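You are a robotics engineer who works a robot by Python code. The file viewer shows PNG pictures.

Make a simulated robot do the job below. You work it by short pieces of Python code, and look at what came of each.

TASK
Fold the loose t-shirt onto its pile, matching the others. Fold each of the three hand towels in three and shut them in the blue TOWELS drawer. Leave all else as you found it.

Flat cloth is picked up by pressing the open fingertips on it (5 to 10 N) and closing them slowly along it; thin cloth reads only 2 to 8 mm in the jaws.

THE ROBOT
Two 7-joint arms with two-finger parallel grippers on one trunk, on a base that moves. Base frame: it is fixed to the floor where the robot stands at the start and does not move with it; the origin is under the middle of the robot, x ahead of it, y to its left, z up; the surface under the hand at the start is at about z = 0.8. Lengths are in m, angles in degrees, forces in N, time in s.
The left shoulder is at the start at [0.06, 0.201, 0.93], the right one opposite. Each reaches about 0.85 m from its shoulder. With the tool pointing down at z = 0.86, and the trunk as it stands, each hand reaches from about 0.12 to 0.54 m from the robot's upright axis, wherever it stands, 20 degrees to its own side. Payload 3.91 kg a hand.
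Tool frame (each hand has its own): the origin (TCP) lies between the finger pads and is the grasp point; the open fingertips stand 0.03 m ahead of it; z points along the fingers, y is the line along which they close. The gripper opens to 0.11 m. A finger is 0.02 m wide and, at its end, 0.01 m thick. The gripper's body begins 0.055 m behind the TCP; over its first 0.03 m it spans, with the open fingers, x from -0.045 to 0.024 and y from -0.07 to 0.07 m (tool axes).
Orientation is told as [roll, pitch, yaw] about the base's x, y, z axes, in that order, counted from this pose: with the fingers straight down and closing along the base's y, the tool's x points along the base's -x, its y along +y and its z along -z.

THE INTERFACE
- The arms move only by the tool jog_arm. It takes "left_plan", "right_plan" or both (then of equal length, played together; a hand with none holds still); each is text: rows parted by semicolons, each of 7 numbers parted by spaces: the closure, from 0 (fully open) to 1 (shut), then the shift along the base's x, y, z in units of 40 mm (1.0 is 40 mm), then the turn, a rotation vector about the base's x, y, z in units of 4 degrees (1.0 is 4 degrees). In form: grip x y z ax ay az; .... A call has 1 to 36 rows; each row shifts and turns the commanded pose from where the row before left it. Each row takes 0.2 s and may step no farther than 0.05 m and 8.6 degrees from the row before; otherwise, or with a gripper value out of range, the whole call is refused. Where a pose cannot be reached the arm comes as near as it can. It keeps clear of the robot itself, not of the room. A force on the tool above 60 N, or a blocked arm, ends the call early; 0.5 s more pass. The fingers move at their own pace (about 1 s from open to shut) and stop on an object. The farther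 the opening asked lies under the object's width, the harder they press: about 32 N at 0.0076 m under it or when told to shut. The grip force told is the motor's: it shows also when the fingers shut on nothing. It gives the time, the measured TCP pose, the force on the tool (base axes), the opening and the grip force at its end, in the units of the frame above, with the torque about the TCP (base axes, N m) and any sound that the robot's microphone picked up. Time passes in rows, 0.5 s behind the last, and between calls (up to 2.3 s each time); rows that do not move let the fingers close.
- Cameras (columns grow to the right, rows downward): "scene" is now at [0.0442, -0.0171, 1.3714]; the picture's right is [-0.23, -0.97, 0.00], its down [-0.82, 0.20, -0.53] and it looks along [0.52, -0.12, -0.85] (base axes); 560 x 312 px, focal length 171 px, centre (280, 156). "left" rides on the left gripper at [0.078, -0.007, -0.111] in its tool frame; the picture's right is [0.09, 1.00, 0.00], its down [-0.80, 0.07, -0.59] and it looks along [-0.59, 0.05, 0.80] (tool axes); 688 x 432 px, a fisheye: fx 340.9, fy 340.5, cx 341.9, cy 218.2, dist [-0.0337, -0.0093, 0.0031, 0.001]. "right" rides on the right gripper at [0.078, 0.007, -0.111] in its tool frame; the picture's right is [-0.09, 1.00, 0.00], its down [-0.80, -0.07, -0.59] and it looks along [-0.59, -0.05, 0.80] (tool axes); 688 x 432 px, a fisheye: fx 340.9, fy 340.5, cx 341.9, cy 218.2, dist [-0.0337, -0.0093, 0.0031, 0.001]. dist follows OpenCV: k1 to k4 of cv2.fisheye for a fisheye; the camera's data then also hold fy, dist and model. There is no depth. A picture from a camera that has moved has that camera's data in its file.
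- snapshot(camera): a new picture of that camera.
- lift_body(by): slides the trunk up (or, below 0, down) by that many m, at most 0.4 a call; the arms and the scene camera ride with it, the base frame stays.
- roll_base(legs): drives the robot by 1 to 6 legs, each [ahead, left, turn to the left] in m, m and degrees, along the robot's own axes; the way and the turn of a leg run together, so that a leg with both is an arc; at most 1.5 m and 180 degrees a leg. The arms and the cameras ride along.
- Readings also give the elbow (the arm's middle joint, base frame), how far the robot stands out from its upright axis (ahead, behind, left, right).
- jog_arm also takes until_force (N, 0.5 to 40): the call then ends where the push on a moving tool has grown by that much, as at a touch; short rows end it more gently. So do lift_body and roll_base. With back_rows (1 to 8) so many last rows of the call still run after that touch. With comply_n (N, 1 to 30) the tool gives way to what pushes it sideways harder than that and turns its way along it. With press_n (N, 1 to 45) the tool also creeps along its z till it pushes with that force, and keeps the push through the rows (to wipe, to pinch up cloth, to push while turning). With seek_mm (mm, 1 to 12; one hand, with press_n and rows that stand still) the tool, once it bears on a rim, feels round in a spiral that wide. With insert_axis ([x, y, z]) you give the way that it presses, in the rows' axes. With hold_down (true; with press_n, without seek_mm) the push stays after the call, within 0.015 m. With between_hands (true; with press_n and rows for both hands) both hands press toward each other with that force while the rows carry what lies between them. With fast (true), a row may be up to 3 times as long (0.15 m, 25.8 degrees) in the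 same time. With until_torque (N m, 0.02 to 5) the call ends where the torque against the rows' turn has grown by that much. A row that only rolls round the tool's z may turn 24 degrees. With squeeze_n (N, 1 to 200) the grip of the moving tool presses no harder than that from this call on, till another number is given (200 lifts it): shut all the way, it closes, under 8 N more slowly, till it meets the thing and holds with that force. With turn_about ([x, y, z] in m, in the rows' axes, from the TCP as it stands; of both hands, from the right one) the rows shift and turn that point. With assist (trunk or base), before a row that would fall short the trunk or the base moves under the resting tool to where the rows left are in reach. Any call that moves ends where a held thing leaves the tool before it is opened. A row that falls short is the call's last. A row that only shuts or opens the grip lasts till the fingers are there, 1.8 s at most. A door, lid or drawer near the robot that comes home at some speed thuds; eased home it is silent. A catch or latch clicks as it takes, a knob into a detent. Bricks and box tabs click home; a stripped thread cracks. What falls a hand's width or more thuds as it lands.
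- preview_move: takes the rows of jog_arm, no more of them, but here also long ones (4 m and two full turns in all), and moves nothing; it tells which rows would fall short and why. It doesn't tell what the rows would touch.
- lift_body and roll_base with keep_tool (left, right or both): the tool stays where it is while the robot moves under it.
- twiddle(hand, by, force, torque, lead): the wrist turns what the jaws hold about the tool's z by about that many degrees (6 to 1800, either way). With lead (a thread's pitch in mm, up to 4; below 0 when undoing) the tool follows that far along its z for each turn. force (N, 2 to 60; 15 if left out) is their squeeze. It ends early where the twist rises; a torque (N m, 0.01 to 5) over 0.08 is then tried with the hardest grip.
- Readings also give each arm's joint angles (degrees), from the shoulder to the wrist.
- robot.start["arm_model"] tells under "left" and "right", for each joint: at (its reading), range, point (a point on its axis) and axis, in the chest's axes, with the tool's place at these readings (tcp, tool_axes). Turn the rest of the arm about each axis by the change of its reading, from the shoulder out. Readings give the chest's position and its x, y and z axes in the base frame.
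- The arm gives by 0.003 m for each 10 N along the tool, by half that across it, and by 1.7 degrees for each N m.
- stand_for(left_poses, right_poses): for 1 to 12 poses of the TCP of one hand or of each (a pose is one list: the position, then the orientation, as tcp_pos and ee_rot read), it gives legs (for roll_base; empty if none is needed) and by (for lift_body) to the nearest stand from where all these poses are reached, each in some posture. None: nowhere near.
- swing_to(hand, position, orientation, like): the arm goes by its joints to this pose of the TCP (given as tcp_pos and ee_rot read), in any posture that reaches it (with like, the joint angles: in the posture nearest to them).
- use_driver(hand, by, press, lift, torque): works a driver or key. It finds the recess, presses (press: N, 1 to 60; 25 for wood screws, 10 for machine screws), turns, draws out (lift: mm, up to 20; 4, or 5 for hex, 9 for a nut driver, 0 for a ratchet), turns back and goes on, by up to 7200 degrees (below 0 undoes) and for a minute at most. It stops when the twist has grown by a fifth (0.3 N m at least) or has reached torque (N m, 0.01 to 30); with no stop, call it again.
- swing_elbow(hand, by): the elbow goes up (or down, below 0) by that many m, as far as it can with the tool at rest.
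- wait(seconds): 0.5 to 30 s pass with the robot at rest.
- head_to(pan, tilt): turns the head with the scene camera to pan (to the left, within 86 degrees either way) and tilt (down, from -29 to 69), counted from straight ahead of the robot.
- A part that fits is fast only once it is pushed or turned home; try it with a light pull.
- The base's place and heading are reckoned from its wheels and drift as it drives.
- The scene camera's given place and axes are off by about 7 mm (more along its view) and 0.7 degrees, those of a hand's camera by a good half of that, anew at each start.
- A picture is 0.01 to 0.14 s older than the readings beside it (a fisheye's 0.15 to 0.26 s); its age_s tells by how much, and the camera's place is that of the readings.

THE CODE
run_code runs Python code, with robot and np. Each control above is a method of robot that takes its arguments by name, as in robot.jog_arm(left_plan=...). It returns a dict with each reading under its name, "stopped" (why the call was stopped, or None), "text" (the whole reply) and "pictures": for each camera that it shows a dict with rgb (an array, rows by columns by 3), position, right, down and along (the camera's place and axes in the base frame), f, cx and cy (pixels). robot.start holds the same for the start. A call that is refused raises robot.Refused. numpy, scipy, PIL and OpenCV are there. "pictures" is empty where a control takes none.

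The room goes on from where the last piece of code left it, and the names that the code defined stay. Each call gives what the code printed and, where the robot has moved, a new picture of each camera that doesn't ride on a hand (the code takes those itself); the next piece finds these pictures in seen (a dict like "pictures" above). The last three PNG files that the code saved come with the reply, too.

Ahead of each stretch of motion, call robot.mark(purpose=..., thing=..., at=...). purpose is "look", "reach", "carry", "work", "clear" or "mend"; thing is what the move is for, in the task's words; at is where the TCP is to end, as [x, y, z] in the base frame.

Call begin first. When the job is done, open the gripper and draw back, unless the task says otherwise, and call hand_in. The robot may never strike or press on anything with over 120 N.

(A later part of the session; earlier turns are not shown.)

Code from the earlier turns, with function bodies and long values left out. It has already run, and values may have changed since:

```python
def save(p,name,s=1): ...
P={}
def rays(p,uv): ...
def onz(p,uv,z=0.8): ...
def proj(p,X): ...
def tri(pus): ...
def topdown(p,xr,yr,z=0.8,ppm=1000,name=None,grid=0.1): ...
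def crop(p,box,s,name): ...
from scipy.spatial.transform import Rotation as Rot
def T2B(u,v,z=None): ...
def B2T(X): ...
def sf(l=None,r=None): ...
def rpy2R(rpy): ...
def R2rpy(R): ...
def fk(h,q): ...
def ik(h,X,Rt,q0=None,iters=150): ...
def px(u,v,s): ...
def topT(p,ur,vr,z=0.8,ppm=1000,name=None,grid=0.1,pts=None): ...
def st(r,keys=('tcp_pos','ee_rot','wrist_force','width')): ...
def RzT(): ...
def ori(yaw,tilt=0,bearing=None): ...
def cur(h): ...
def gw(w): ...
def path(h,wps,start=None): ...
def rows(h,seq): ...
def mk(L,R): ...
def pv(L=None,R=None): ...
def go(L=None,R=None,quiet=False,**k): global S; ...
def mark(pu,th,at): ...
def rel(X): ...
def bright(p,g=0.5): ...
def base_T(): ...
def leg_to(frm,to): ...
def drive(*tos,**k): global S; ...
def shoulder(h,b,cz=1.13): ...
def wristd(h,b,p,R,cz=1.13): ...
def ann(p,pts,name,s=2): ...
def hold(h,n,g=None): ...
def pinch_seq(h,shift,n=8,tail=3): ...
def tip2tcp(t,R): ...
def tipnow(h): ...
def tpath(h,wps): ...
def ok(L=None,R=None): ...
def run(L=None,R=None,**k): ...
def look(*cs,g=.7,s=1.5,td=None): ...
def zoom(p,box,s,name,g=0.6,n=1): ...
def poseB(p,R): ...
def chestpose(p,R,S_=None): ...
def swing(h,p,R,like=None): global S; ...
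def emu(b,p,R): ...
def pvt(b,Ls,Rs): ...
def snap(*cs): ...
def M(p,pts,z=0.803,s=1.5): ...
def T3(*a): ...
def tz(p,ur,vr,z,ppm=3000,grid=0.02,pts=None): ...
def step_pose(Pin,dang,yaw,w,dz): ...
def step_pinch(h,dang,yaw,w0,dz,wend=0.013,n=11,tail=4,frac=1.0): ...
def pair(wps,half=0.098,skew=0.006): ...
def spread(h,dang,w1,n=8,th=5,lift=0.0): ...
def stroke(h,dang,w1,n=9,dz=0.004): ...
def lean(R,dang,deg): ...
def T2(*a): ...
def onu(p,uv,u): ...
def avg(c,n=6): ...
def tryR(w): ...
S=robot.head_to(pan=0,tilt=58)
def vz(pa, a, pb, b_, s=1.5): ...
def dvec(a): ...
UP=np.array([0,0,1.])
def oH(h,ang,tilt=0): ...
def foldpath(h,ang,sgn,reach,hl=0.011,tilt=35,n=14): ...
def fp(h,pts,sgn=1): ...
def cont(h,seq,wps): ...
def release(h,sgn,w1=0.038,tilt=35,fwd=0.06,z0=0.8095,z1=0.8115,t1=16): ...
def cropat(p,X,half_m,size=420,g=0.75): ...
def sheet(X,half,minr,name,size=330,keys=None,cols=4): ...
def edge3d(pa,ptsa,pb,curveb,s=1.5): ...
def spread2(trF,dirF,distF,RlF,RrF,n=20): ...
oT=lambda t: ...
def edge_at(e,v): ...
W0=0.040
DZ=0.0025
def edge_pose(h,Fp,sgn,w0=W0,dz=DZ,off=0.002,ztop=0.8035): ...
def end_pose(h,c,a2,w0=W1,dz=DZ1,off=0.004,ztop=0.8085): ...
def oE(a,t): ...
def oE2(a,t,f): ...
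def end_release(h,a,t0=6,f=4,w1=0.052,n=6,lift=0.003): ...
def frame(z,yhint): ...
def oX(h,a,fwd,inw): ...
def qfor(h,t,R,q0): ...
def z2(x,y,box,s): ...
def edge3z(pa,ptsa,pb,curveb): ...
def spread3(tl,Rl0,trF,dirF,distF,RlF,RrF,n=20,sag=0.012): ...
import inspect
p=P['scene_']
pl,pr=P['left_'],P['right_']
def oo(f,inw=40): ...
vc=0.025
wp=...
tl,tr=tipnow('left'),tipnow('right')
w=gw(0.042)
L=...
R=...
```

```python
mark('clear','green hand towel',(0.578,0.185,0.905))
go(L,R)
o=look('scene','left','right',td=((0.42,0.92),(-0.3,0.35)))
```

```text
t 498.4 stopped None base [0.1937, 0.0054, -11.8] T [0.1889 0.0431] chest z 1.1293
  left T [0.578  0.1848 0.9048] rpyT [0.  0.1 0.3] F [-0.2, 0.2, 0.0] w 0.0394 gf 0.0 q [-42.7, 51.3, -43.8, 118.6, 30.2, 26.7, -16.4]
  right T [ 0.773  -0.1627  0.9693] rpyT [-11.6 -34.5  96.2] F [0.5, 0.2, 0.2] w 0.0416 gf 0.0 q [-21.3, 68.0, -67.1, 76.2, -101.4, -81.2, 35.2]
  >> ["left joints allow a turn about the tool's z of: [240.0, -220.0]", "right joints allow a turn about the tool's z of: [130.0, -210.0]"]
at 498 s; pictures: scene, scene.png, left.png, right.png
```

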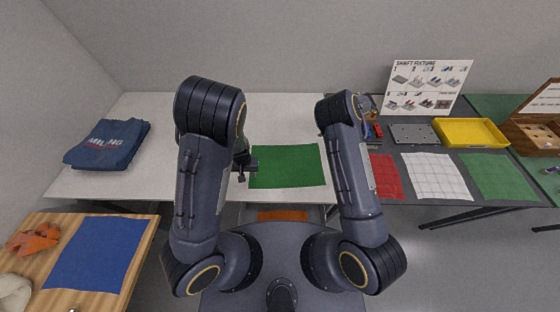

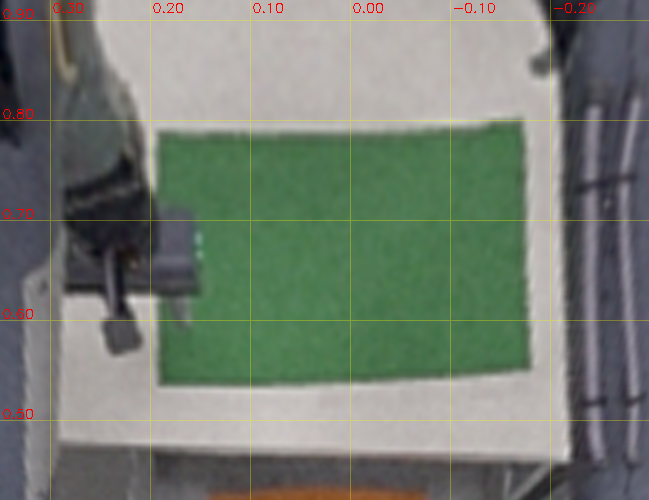

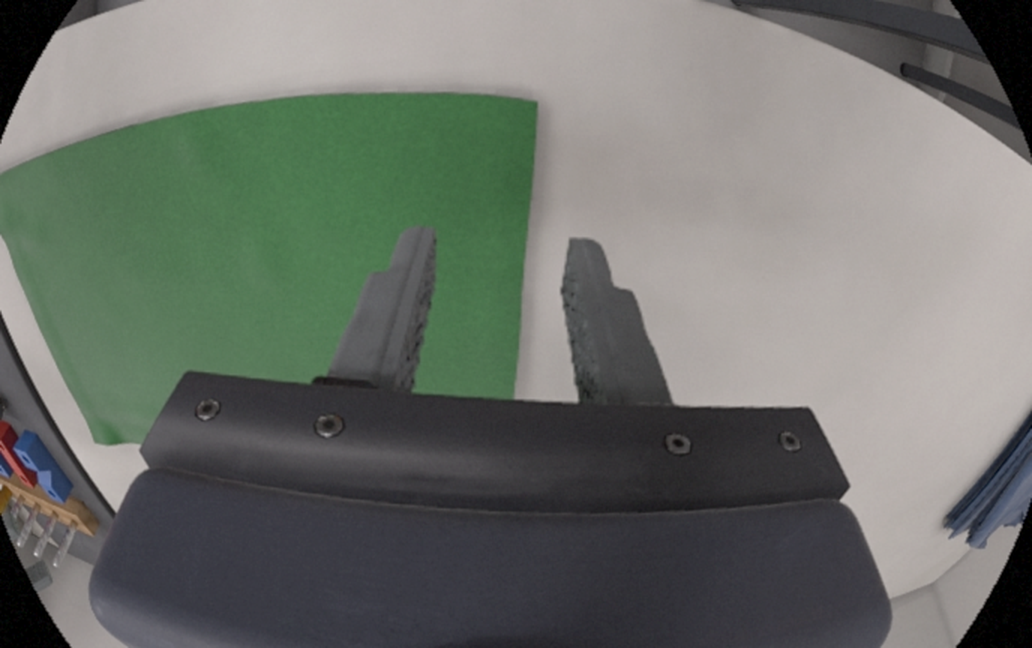

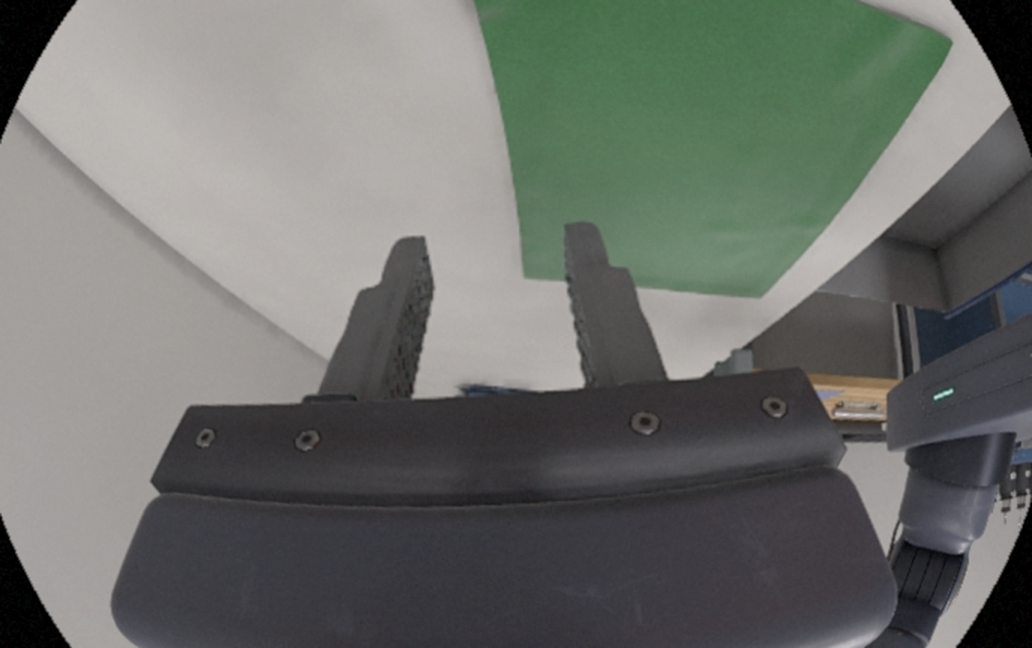

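```python
pl,pr=P['left_'],P['right_']
print(M(pl,[(537,102),(529,220),(521,320),(515,398),(400,93),(200,112)]))
print(M(pr,[(525,277),(640,289),(762,296),(951,42)]))
print(B2T(S['left_elbow']) if 'left_elbow' in S else [k for k in S.keys()])
```

```text
[[0.5396 0.1955 0.803 ]
 [0.5948 0.198  0.803 ]
 [0.6509 0.2001 0.803 ]
 [0.7066 0.2024 0.803 ]
 [0.5392 0.1381 0.803 ]
 [0.5435 0.0368 0.803 ]]
[[ 0.8038  0.1929  0.803 ]
 [ 0.6834  0.1993  0.803 ]
 [ 0.5501  0.1853  0.803 ]
 [ 0.5574 -0.1778  0.803 ]]
[0.4412 0.1449 1.39  ]
at 498 s; pictures: none, as the robot has not moved
```

```python
ang=90
Fl=np.array([0.578,0.1972,0.8]); Fr=np.array([0.752,0.2035,0.8])
el=edge_pose('left',Fl,-1); er=edge_pose('right',Fr,-1)
print(el[0],er[0])
a,b=poseB(tip2tcp(*el),el[1]); c,d=poseB(tip2tcp(*er),er[1])
o=robot.stand_for(left_poses=[list(a)+list(b)],right_poses=[list(c)+list(d)]); print(o if not isinstance(o,dict) else o.get('text'))
print(pvt(base_T(),[(el[0]+UP*0.05,el[1]),el],[(er[0]+UP*0.05,er[1]),er]))
print(robot.start['arm_model']['right']['range'])
```

```text
[0.578  0.1792 0.8024] [0.752  0.1855 0.8024]
legs: [[0.0, 0.0, 30.0]]
by: 0.0
every row is in reach
[[-129.0, 129.0], [-84.0, 118.0], [-147.0, 147.0], [2.0, 152.0], [-164.0, 164.0], [-115.0, 115.0], [-172.0, 172.0]]
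at 498 s; pictures: scene
```

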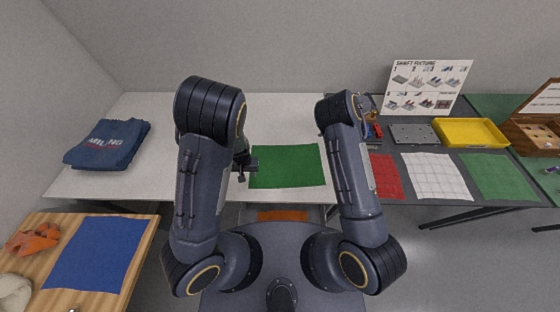

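```python
mark('reach','green hand towel',tip2tcp(er[0]+UP*0.075,er[1]))
q,e=qfor('right',er[0]+UP*0.075,er[1],[-20,75,-20,45,-10,70,-135]); print(q,e)
swing('right',tip2tcp(er[0]+UP*0.075,er[1]),er[1],like=q)
o=look('scene','left','right')
```

```text
[ -36.6   86.9   -9.8   34.3   -9.6   72.6 -141.7] 0.0
t 503.9 stopped None base [0.1937, 0.0054, -11.8] T [0.1889 0.0431] chest z 1.1299
  left T [0.5781 0.1858 0.9052] rpyT [-0.1  0.2  0.2] F [0.0, 0.7, -0.1] w 0.0394 gf 0.0 q [-42.6, 51.3, -43.8, 118.5, 30.1, 26.9, -16.5]
  right T [0.7521 0.1867 0.907 ] rpyT [  3.4  -0.2 180. ] F [-0.1, 0.2, 0.8] w 0.0416 gf 0.1 q [-36.6, 86.6, -9.7, 34.8, -9.9, 72.6, -141.6]
at 504 s; pictures: scene, scene.png, left.png, right.png
```

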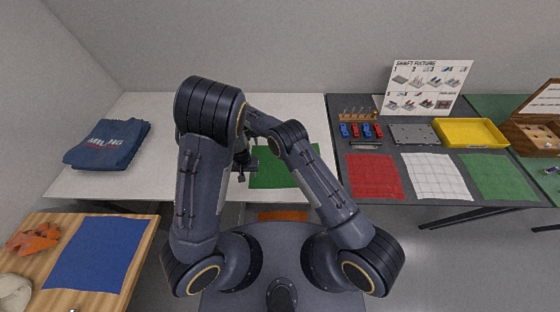

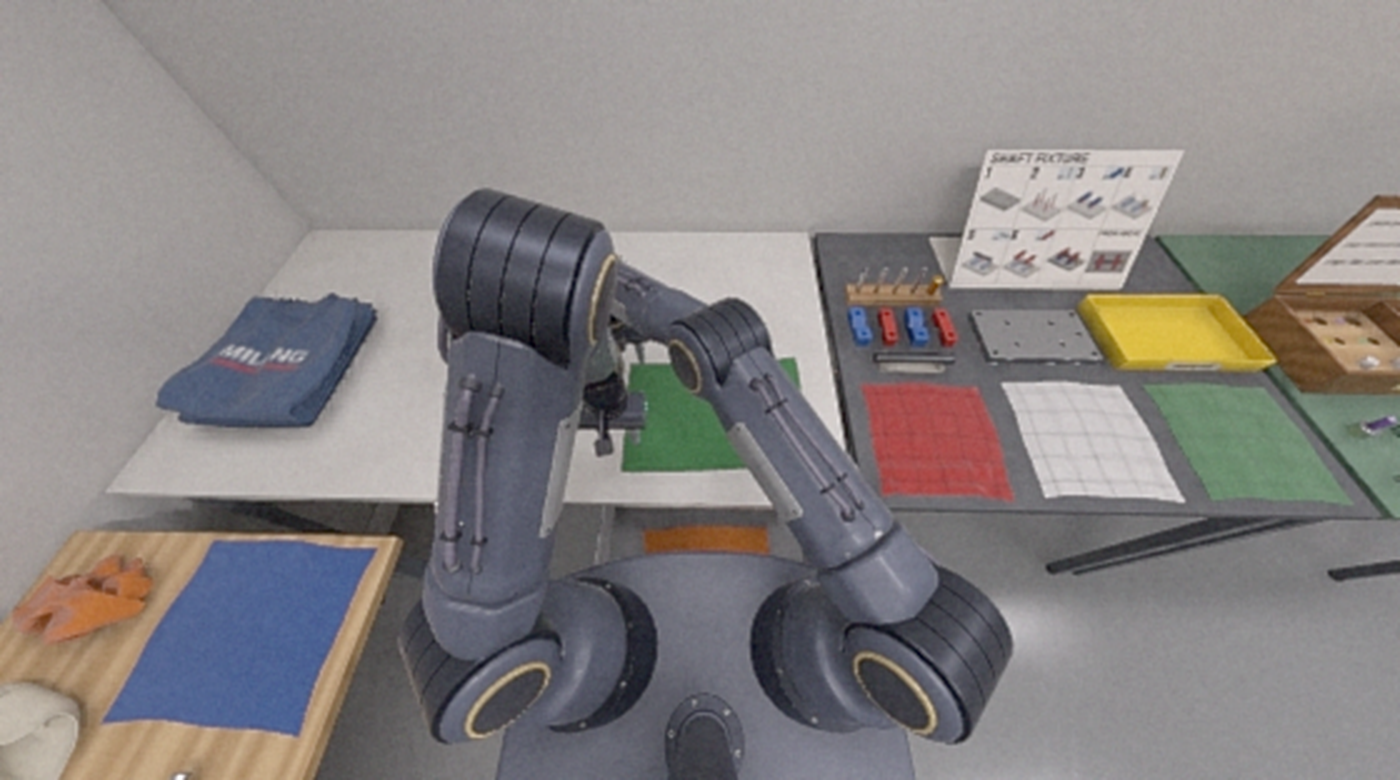

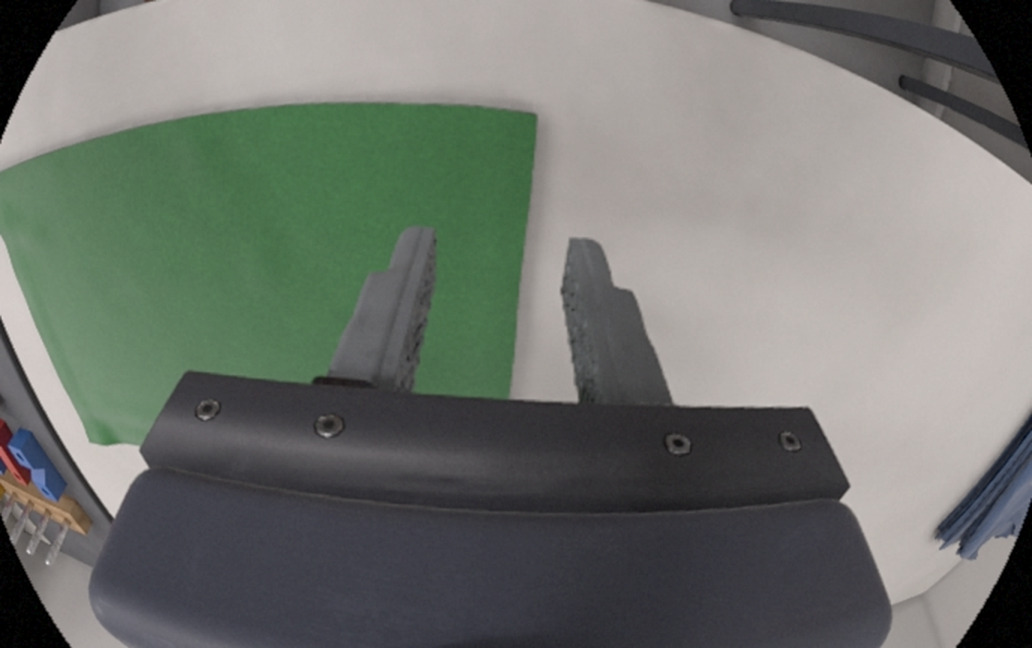

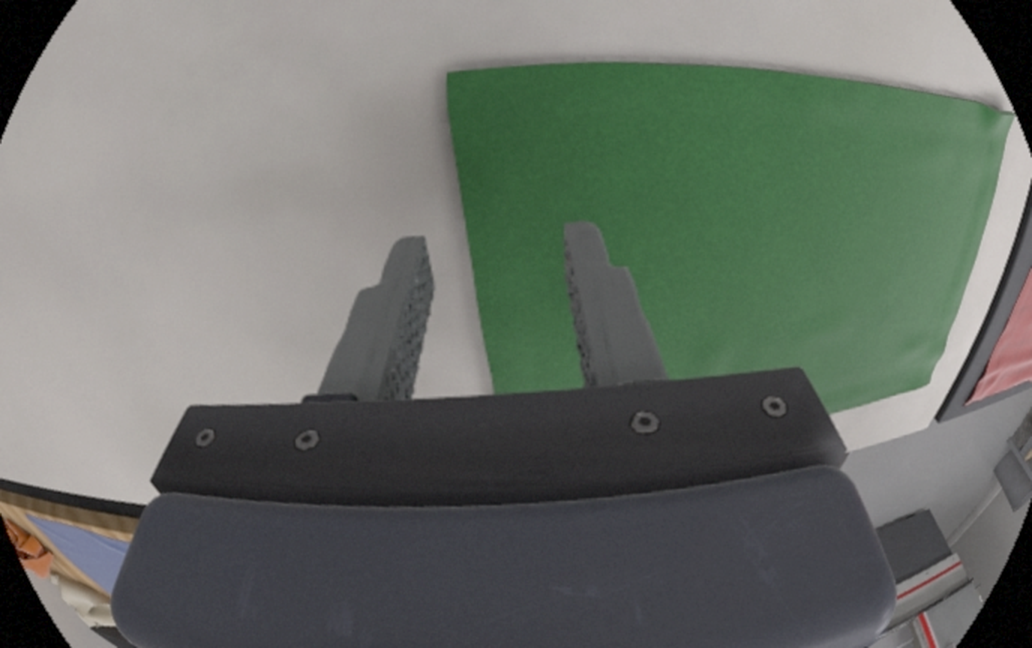

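```python
pl,pr=snap('left','right')
def gmask(p):
    r=p['rgb'].astype(float); return (r[...,1]>r[...,0]*1.25)&(r[...,1]>r[...,2]*1.2)
def edge_rows(p,rows,x0,x1,side):
    m=gmask(p); out=[]
    for y in rows:
        xs=np.where(m[y,x0:x1])[0]
        if len(xs): out.append(((xs.max()+x0+.5) if side>0 else (xs.min()+x0-.5),y))
    return B2T(onz(p,out,0.803))
print(edge_rows(pl,range(82,262,20),300,372,1))
print(edge_rows(pr,range(54,262,20),291,370,-1))
print(M(pl,[(537,114)]),M(pr,[(447,73)]))
```

```text
[[0.5488 0.1973 0.803 ]
 [0.5625 0.1975 0.803 ]
 [0.5765 0.1983 0.803 ]
 [0.5913 0.1978 0.803 ]
 [0.6067 0.198  0.803 ]
 [0.6231 0.1975 0.803 ]
 [0.6406 0.1977 0.803 ]
 [0.6594 0.1987 0.803 ]
 [0.68   0.199  0.803 ]]
[[0.7994 0.1999 0.803 ]
 [0.786  0.201  0.803 ]
 [0.7722 0.2015 0.803 ]
 [0.7579 0.2007 0.803 ]
 [0.7432 0.2007 0.803 ]
 [0.7278 0.2006 0.803 ]
 [0.7115 0.1999 0.803 ]
 [0.6943 0.2007 0.803 ]
 [0.6756 0.2    0.803 ]
 [0.6554 0.2002 0.803 ]
 [0.6328 0.1986 0.803 ]]
[[0.5446 0.1971 0.803 ]] [[0.803  0.1992 0.803 ]]
at 504 s; pictures: none, as the robot has not moved
```

```python
ang=90; d=dvec(ang)
Fl=np.array([0.582,0.1978,0.8]); Fr=np.array([0.764,0.2008,0.8])
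el=edge_pose('left',Fl,-1); er=edge_pose('right',Fr,-1)
L=tpath('left',[(5,el[0]+UP*0.015,el[1],gw(W0)),(8,el[0]+UP*0.003,el[1],gw(W0))])
R=tpath('right',[(5,er[0]+UP*0.015,er[1],gw(W0)),(8,er[0]+UP*0.003,er[1],gw(W0))])
mark('reach','green hand towel',tip2tcp(*el))
run(L,R)
go(hold('left',6),hold('right',6),press_n=8)
print(tipnow('left'),tipnow('right'))
o=look('left','right')
```

```text
t 505.8 stopped None base [0.1937, 0.0054, -11.8] T [0.1889 0.0431] chest z 1.1299
  left T [0.5819 0.1816 0.8352] rpyT [-3.1 -0.2  0.1] F [-0.4, 0.8, 0.4] w 0.0394 gf 0.1 q [-27.6, 58.1, -30.1, 115.9, 34.5, 15.0, -23.3]
  right T [0.7644 0.1844 0.8355] rpyT [  3.    0.2 180. ] F [0.2, 0.4, 0.6] w 0.0416 gf 0.1 q [-33.1, 96.6, -9.4, 26.3, -10.6, 70.0, -142.6]
  >> ["left joints allow a turn about the tool's z of: [240.0, -130.0]", "right joints allow a turn about the tool's z of: [320.0, -30.0]"]
t 507.2 stopped None base [0.1936, 0.0054, -11.8] T [0.1888 0.0431] chest z 1.1301
  left T [0.5818 0.1811 0.8333] rpyT [-2.8 -0.2  0.2] F [-1.2, 1.8, 9.1] w 0.0394 gf 0.3 q [-27.7, 58.7, -30.1, 115.6, 34.6, 14.9, -22.9]
  right T [0.764  0.1841 0.831 ] rpyT [  3.2   0.2 179.8] F [-0.9, 0.1, 8.5] w 0.0394 gf 0.0 q [-32.9, 97.6, -9.5, 25.1, -10.7, 70.3, -142.6]
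  >> ["left joints allow a turn about the tool's z of: [240.0, -140.0]", "right joints allow a turn about the tool's z of: [320.0, -30.0]"]
[0.5819 0.1796 0.8033] [0.7641 0.1824 0.801 ]
at 507 s; pictures: scene, left.png, right.png
```

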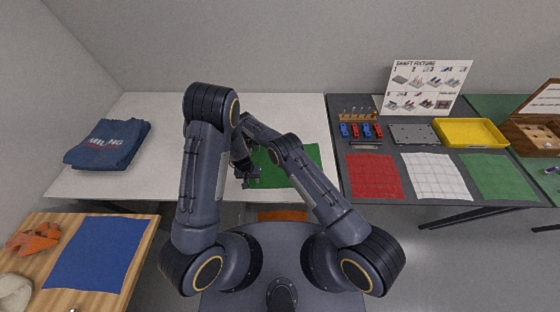

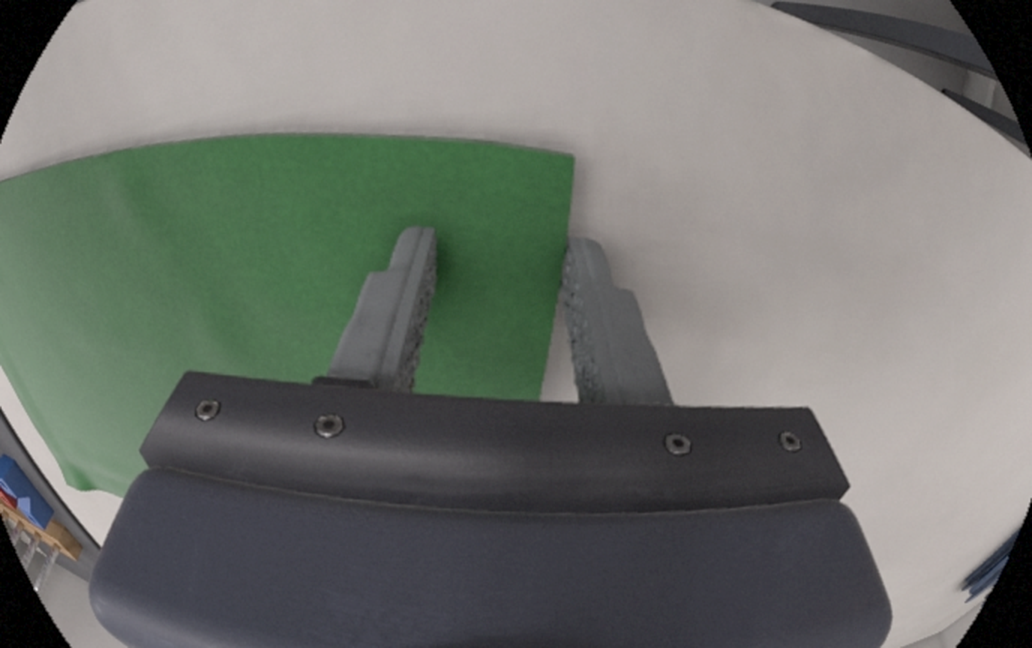

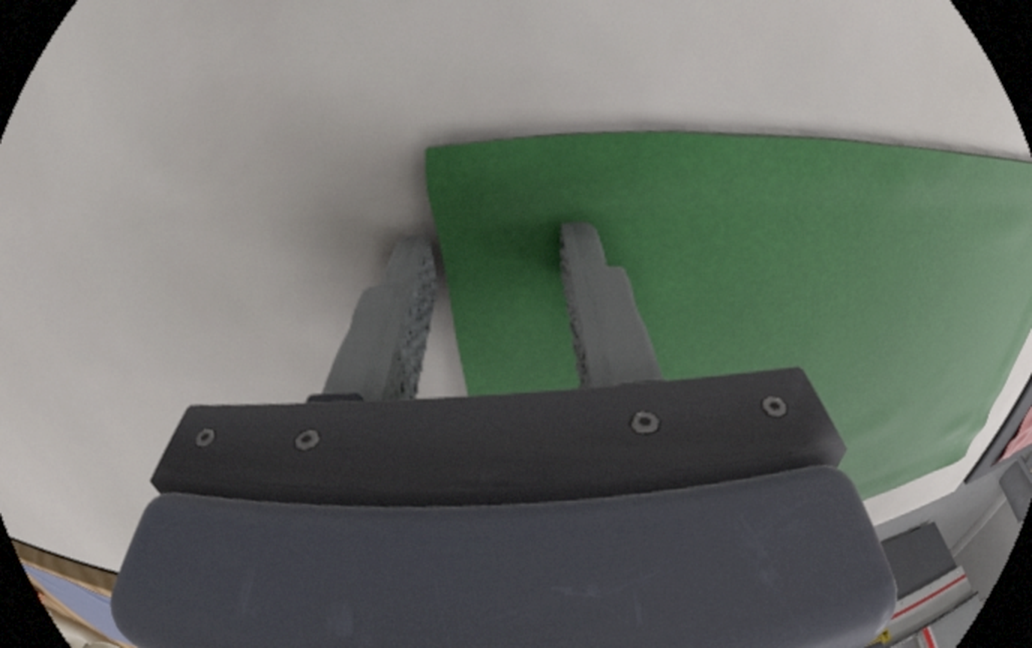

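```python
pl=avg('left',4); zoom(pl,(345,135,425,225),10,'a.png')
```

```text
at 507 s; pictures: a.png
```

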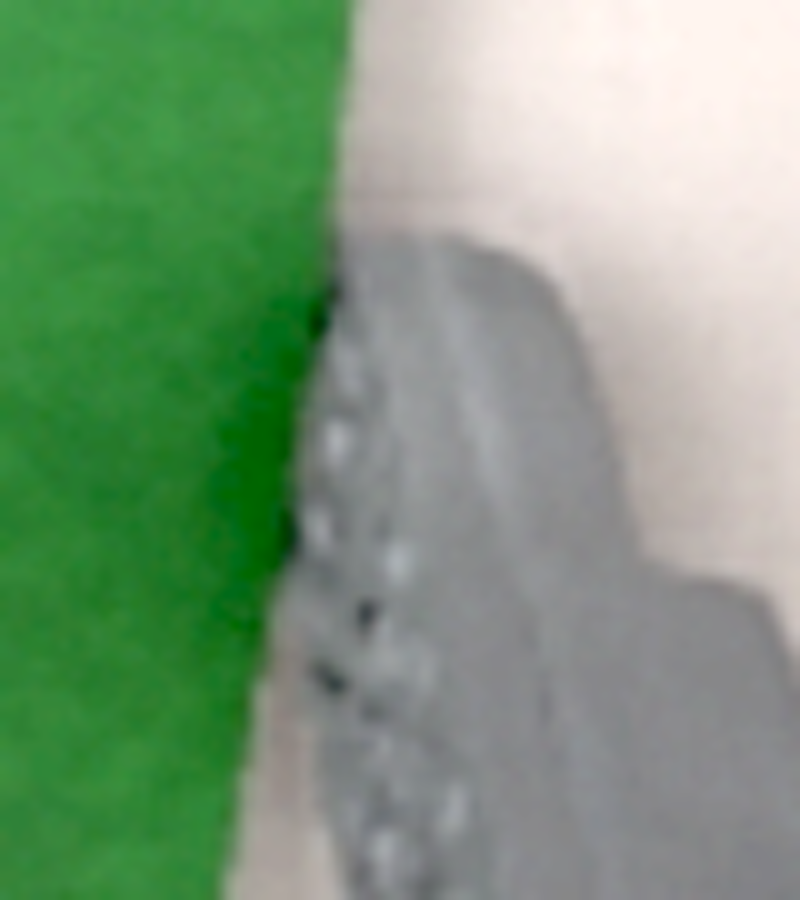

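```python
t=tipnow('left')
mark('reach','green hand towel',tip2tcp(t+d*0.003,el[1]))
L=tpath('left',[(1,t+UP*0.004+d*0.001,el[1]),(2,t+UP*0.004+d*0.003,el[1]),(3,t+UP*0.0005+d*0.003,el[1])])
go(L,None,quiet=True)
go(hold('left',4),hold('right',4),press_n=8)
print(tipnow('left'),tipnow('right'))
pl=avg('left',3); zoom(pl,(345,135,425,225),6,'a.png')
```

```text
t 509.1 stopped None base [0.1937, 0.0054, -11.8] T [0.1889 0.0431] chest z 1.1301
  left T [0.5815 0.1843 0.8334] rpyT [-3.2 -0.2 -0.3] F [-0.9, 1.2, 8.1] w 0.0392 gf 0.2 q [-26.6, 58.2, -29.7, 115.8, 34.0, 14.8, -23.9]
  right T [0.764  0.1841 0.831 ] rpyT [  3.2   0.2 179.8] F [-0.9, 0.4, 8.0] w 0.0396 gf 0.2 q [-32.9, 97.6, -9.5, 25.1, -10.7, 70.3, -142.6]
  >> ["left joints allow a turn about the tool's z of: [240.0, -150.0]", "right joints allow a turn about the tool's z of: [320.0, -30.0]"]
[0.5816 0.1826 0.8034] [0.7641 0.1824 0.801 ]
at 509 s; pictures: scene, a.png
```

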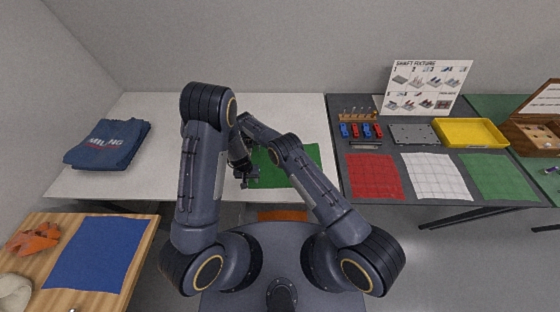

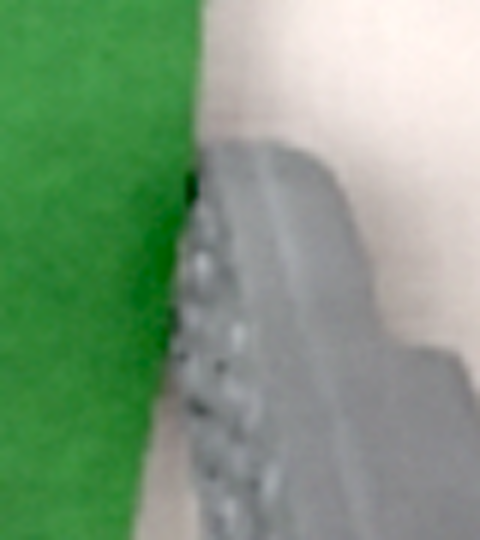

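```python
mark('reach','green hand towel',cur('left')[0])
go(pinch_seq('left',-d*0.014,n=9),pinch_seq('right',-d*0.014,n=9),press_n=8)
print(tipnow('left'),tipnow('right'))
o=look('left','right')
```

```text
t 512.1 stopped None base [0.1937, 0.0054, -11.8] T [0.1889 0.0431] chest z 1.13
  left T [0.5825 0.1716 0.8328] rpyT [-3.3  0.1 -0.1] F [0.6, 2.5, 8.6] w 0.0041 gf 31.9 q [-28.7, 59.3, -29.8, 115.0, 34.6, 15.6, -21.8]
  right T [0.7645 0.1717 0.8323] rpyT [  3.1   0.  179.8] F [0.6, 2.1, 7.9] w 0.0076 gf 12.4 q [-32.3, 94.9, -9.4, 30.1, -10.9, 67.7, -143.1]
  >> ["left joints allow a turn about the tool's z of: [240.0, -130.0]", "right joints allow a turn about the tool's z of: [310.0, -30.0]"]
[0.5825 0.1699 0.8028] [0.7645 0.1701 0.8023]
at 512 s; pictures: scene, left.png, right.png
```

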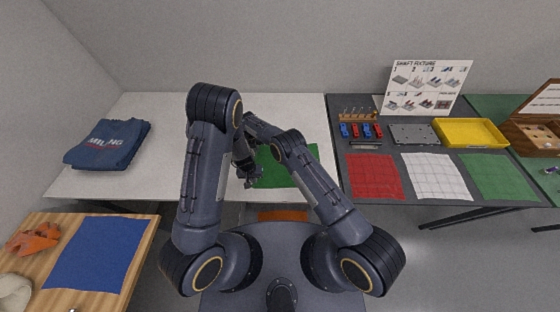

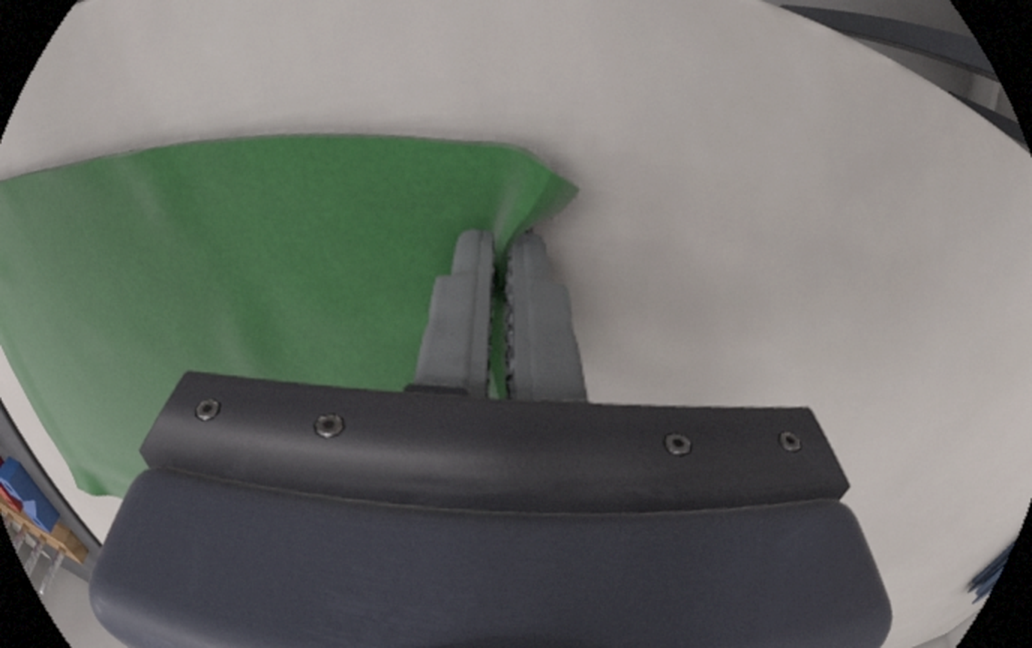

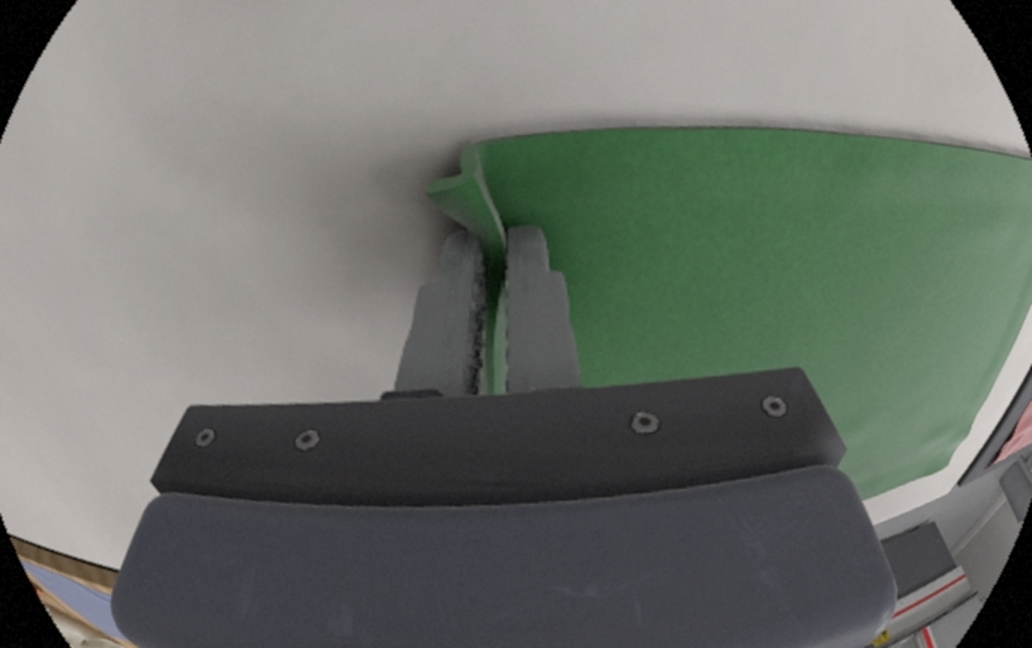

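```python
oP=lambda a,t=0:(oH('left',a,t),oH('right',a,t))
tl,tr=tipnow('left'),tipnow('right'); hf=np.linalg.norm((tl-tr)[:2])/2; print(hf)
vc=0.04
wp=[(3,(0.673,0.168,0.83),180,*oP(90),hf),(8,(0.665,0.14,0.93),170,*oP(80),hf),(15,(0.63,0.075,1.08),135,*oP(45),hf),(21,(0.57,0.045,1.17),100,*oP(10),hf),(26,(0.512,vc,1.172),90,*oP(0),hf)]
L,R=pair(wp); pv(L,R)
for k in (7,14,20,25):
    print(k,[qfor(h,s[k][0]+0.03*s[k][1][:,2],s[k][1],S[h+'_joint angles'])[0] for h,s in (('left',L),('right',R))])
```

```text
0.09101301093784152
PREVIEW every row is in reach
7 [array([-53.4,  46.1, -48.6, 117.1,  22.9,  36. , -15.2]), array([ -33.3,   72. ,   -9.8,   51.9,   -8.7,   66.6, -137. ])]
14 [array([-68.9,  26.1, -53.9, 108.3,   1.9,  61.7, -28.6]), array([ -38.6,   42.7,  -19.8,   75.3,   -5.4,   71.7, -110.7])]
20 [array([-70.9,  16.3, -47.2,  98.4,  -6.5,  78.8, -53.6]), array([-55.9,  20.1, -32.3,  91.8,  -7.7,  79.5, -74.2])]
25 [array([-78.5,   9.4, -46.6, 104.6, -10.4,  79.8, -55. ]), array([-68.4,   8.5, -35.3, 104.2, -11.9,  80.1, -54.4])]
at 512 s; pictures: scene
```

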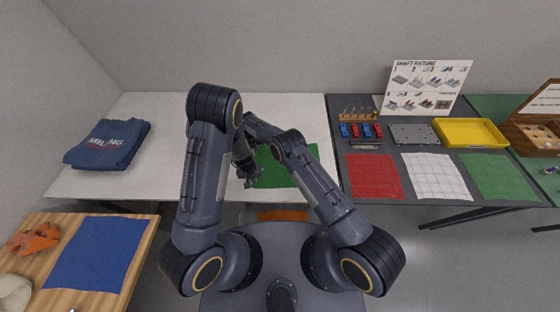

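```python
mark('work','green hand towel',(0.512,vc,1.2))
go(L,R)
o=look('scene','left','right')
```

```text
Traceback (most recent call last):
  File "code188", line 3, in <module>
    go(L,R)
    ~~^^^^^
  File "code10", line 41, in go
    S=robot.jog_arm(**mk(L,R),**k)
Refused: row 1 steps farther than a row can; nothing moved
at 512 s; pictures: scene
```

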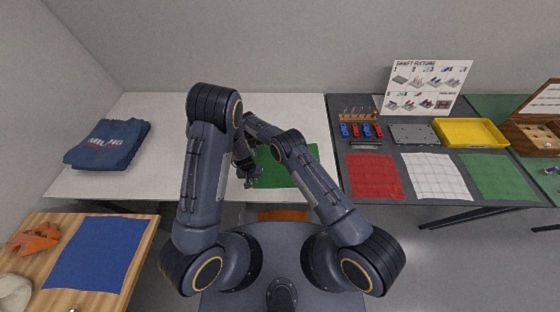

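```python
src=inspect.getsource(pair).replace("h0=np.hypot(d[0],d[1])/2","h0=np.hypot(d[0],d[1])/2; a0+=360*round((wps[0][2]-a0)/360)")
exec(src)
def steps(h,s):
    p,R_=cur(h); mx=0;ma=0
    for q,Rq,g in s:
        mx=max(mx,np.linalg.norm(q-p)); ma=max(ma,np.degrees(Rot.from_matrix(Rq@R_.T).magnitude())); p,R_=q,Rq
    return round(mx,4),round(ma,1)
L,R=pair(wp); print(steps('left',L),steps('right',R)); ok(L,R)
mark('work','green hand towel',(0.512,vc,1.2))
go(L,R)
o=look('scene','left','right')
```

```text
(np.float64(0.023), np.float64(5.8)) (np.float64(0.0304), np.float64(5.8))
t 518.5 stopped None base [0.1937, 0.0054, -11.8] T [0.1889 0.0431] chest z 1.1303
  left T [0.511  0.1295 1.2004] rpyT [ -0.2  -0.3 -90. ] F [0.1, 0.7, -0.3] w 0.004 gf 31.8 q [-76.5, 8.8, -44.1, 105.0, -10.7, 79.7, -54.1]
  right T [ 0.5109 -0.0517  1.1992] rpyT [ 0.   0.2 90.4] F [0.5, 0.2, 0.4] w 0.0056 gf 5.8 q [-61.4, 7.8, -27.0, 104.9, -13.3, 80.1, -52.9]
  >> ["left joints allow a turn about the tool's z of: [120.0, -260.0]", "right joints allow a turn about the tool's z of: [230.0, -120.0]"]
at 519 s; pictures: scene, scene.png, left.png, right.png
```

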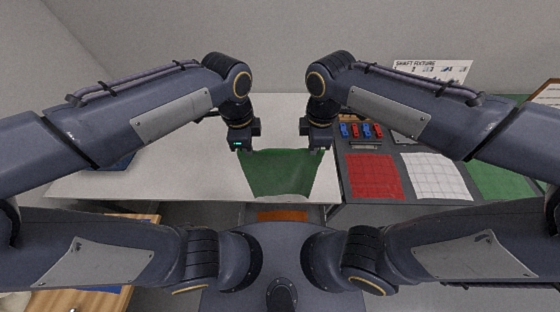

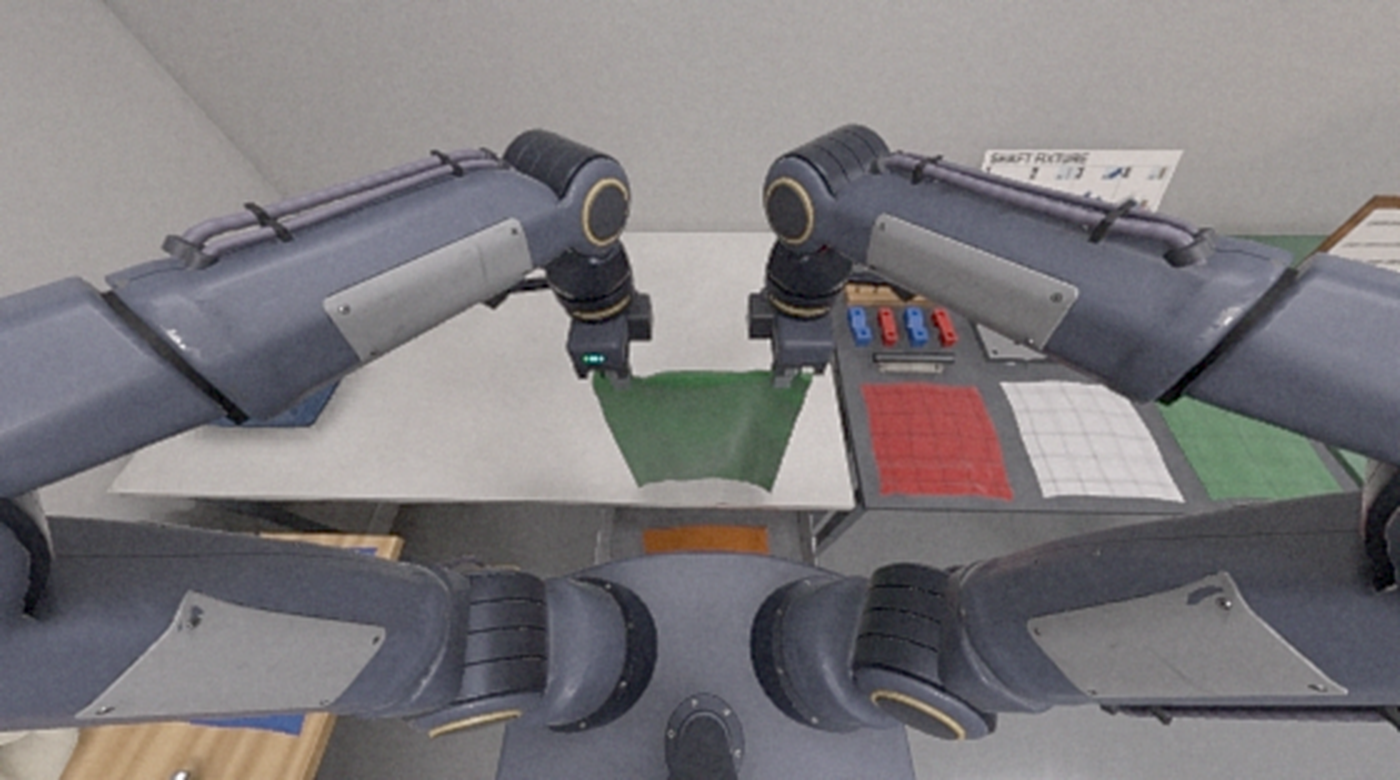

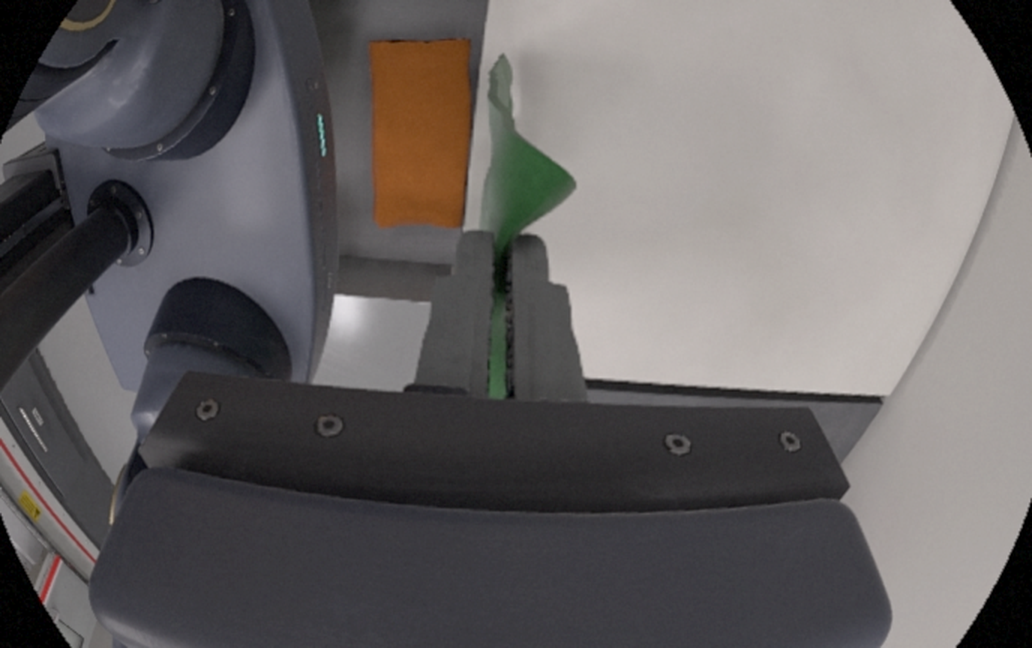

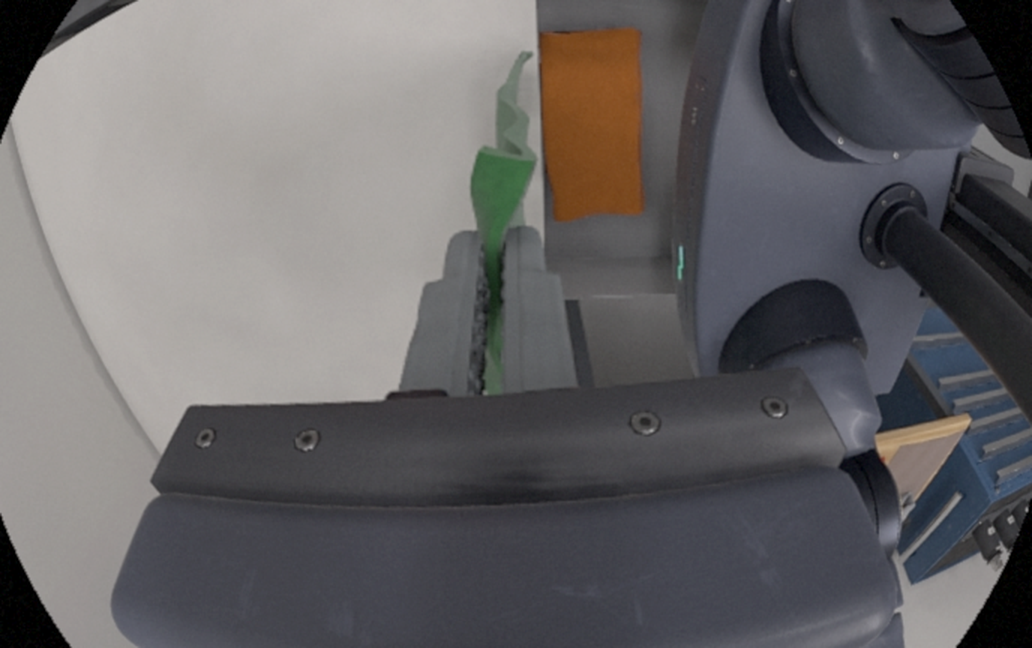

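```python
p,pl,pr=P['scene_'],P['left_'],P['right_']
print(T3((p,(640,487),2.5),(pl,(503,55),1.5)),T3((p,(771,490),2.5),(pr,(529,53),1.5)))
print(tipnow('left'),tipnow('right'))
print(M(p,[(500,500),(600,503),(800,507)],0.8,2.5), M(pl,[(485,50),(468,200)],0.8), M(pr,[(537,20),(545,220)],0.8))
```

```text
(array([0.5028, 0.1538, 0.7966]), array([0.0016, 0.0016])) (array([ 0.4877, -0.0859,  0.8236]), array([0.0025, 0.0025]))
[0.5109 0.1293 1.1704] [ 0.5109 -0.0518  1.1692]
[[ 0.4805  0.4076  0.8   ]
 [ 0.473   0.2233  0.8   ]
 [ 0.4619 -0.1416  0.8   ]] [[ 0.4842  0.1594  0.8   ]
 [ 0.4775 -0.0055  0.8   ]] [[ 0.4784 -0.1155  0.8   ]
 [ 0.4844  0.1026  0.8   ]]
at 519 s; pictures: none, as the robot has not moved
```

```python
wp=[(3,(0.532,vc,1.160),90,*oP(0,-2),hf),(6,(0.565,vc,1.130),90,*oP(0,-4),hf),(21,(0.778,vc,0.903),90,*oP(0,-4),hf)]
L,R=pair(wp); print(steps('left',L),steps('right',R)); ok(L,R)
mark('work','green hand towel',(0.778,vc,0.933))
go(L,R)
o=look('scene','left','right')
```

```text
(np.float64(0.0253), np.float64(0.7)) (np.float64(0.0253), np.float64(0.7))
t 525.6 stopped None base [0.1937, 0.0054, -11.8] T [0.1889 0.0431] chest z 1.1306
  left T [0.7804 0.1305 0.9322] rpyT [ -3.8   0.1 -90.2] F [-0.1, 1.0, 0.1] w 0.004 gf 31.8 q [-27.0, 67.2, -33.6, 63.3, 13.2, 62.1, -85.6]
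  right T [ 0.7798 -0.0516  0.9316] rpyT [ 3.9  0.1 90. ] F [0.0, 0.2, 0.4] w 0.0056 gf 6.4 q [-23.3, 66.0, -24.5, 62.2, 3.7, 62.1, -80.6]
  >> ["left joints allow a turn about the tool's z of: [110.0, -280.0]", "right joints allow a turn about the tool's z of: [280.0, -110.0]"]
at 526 s; pictures: scene, scene.png, left.png, right.png
```

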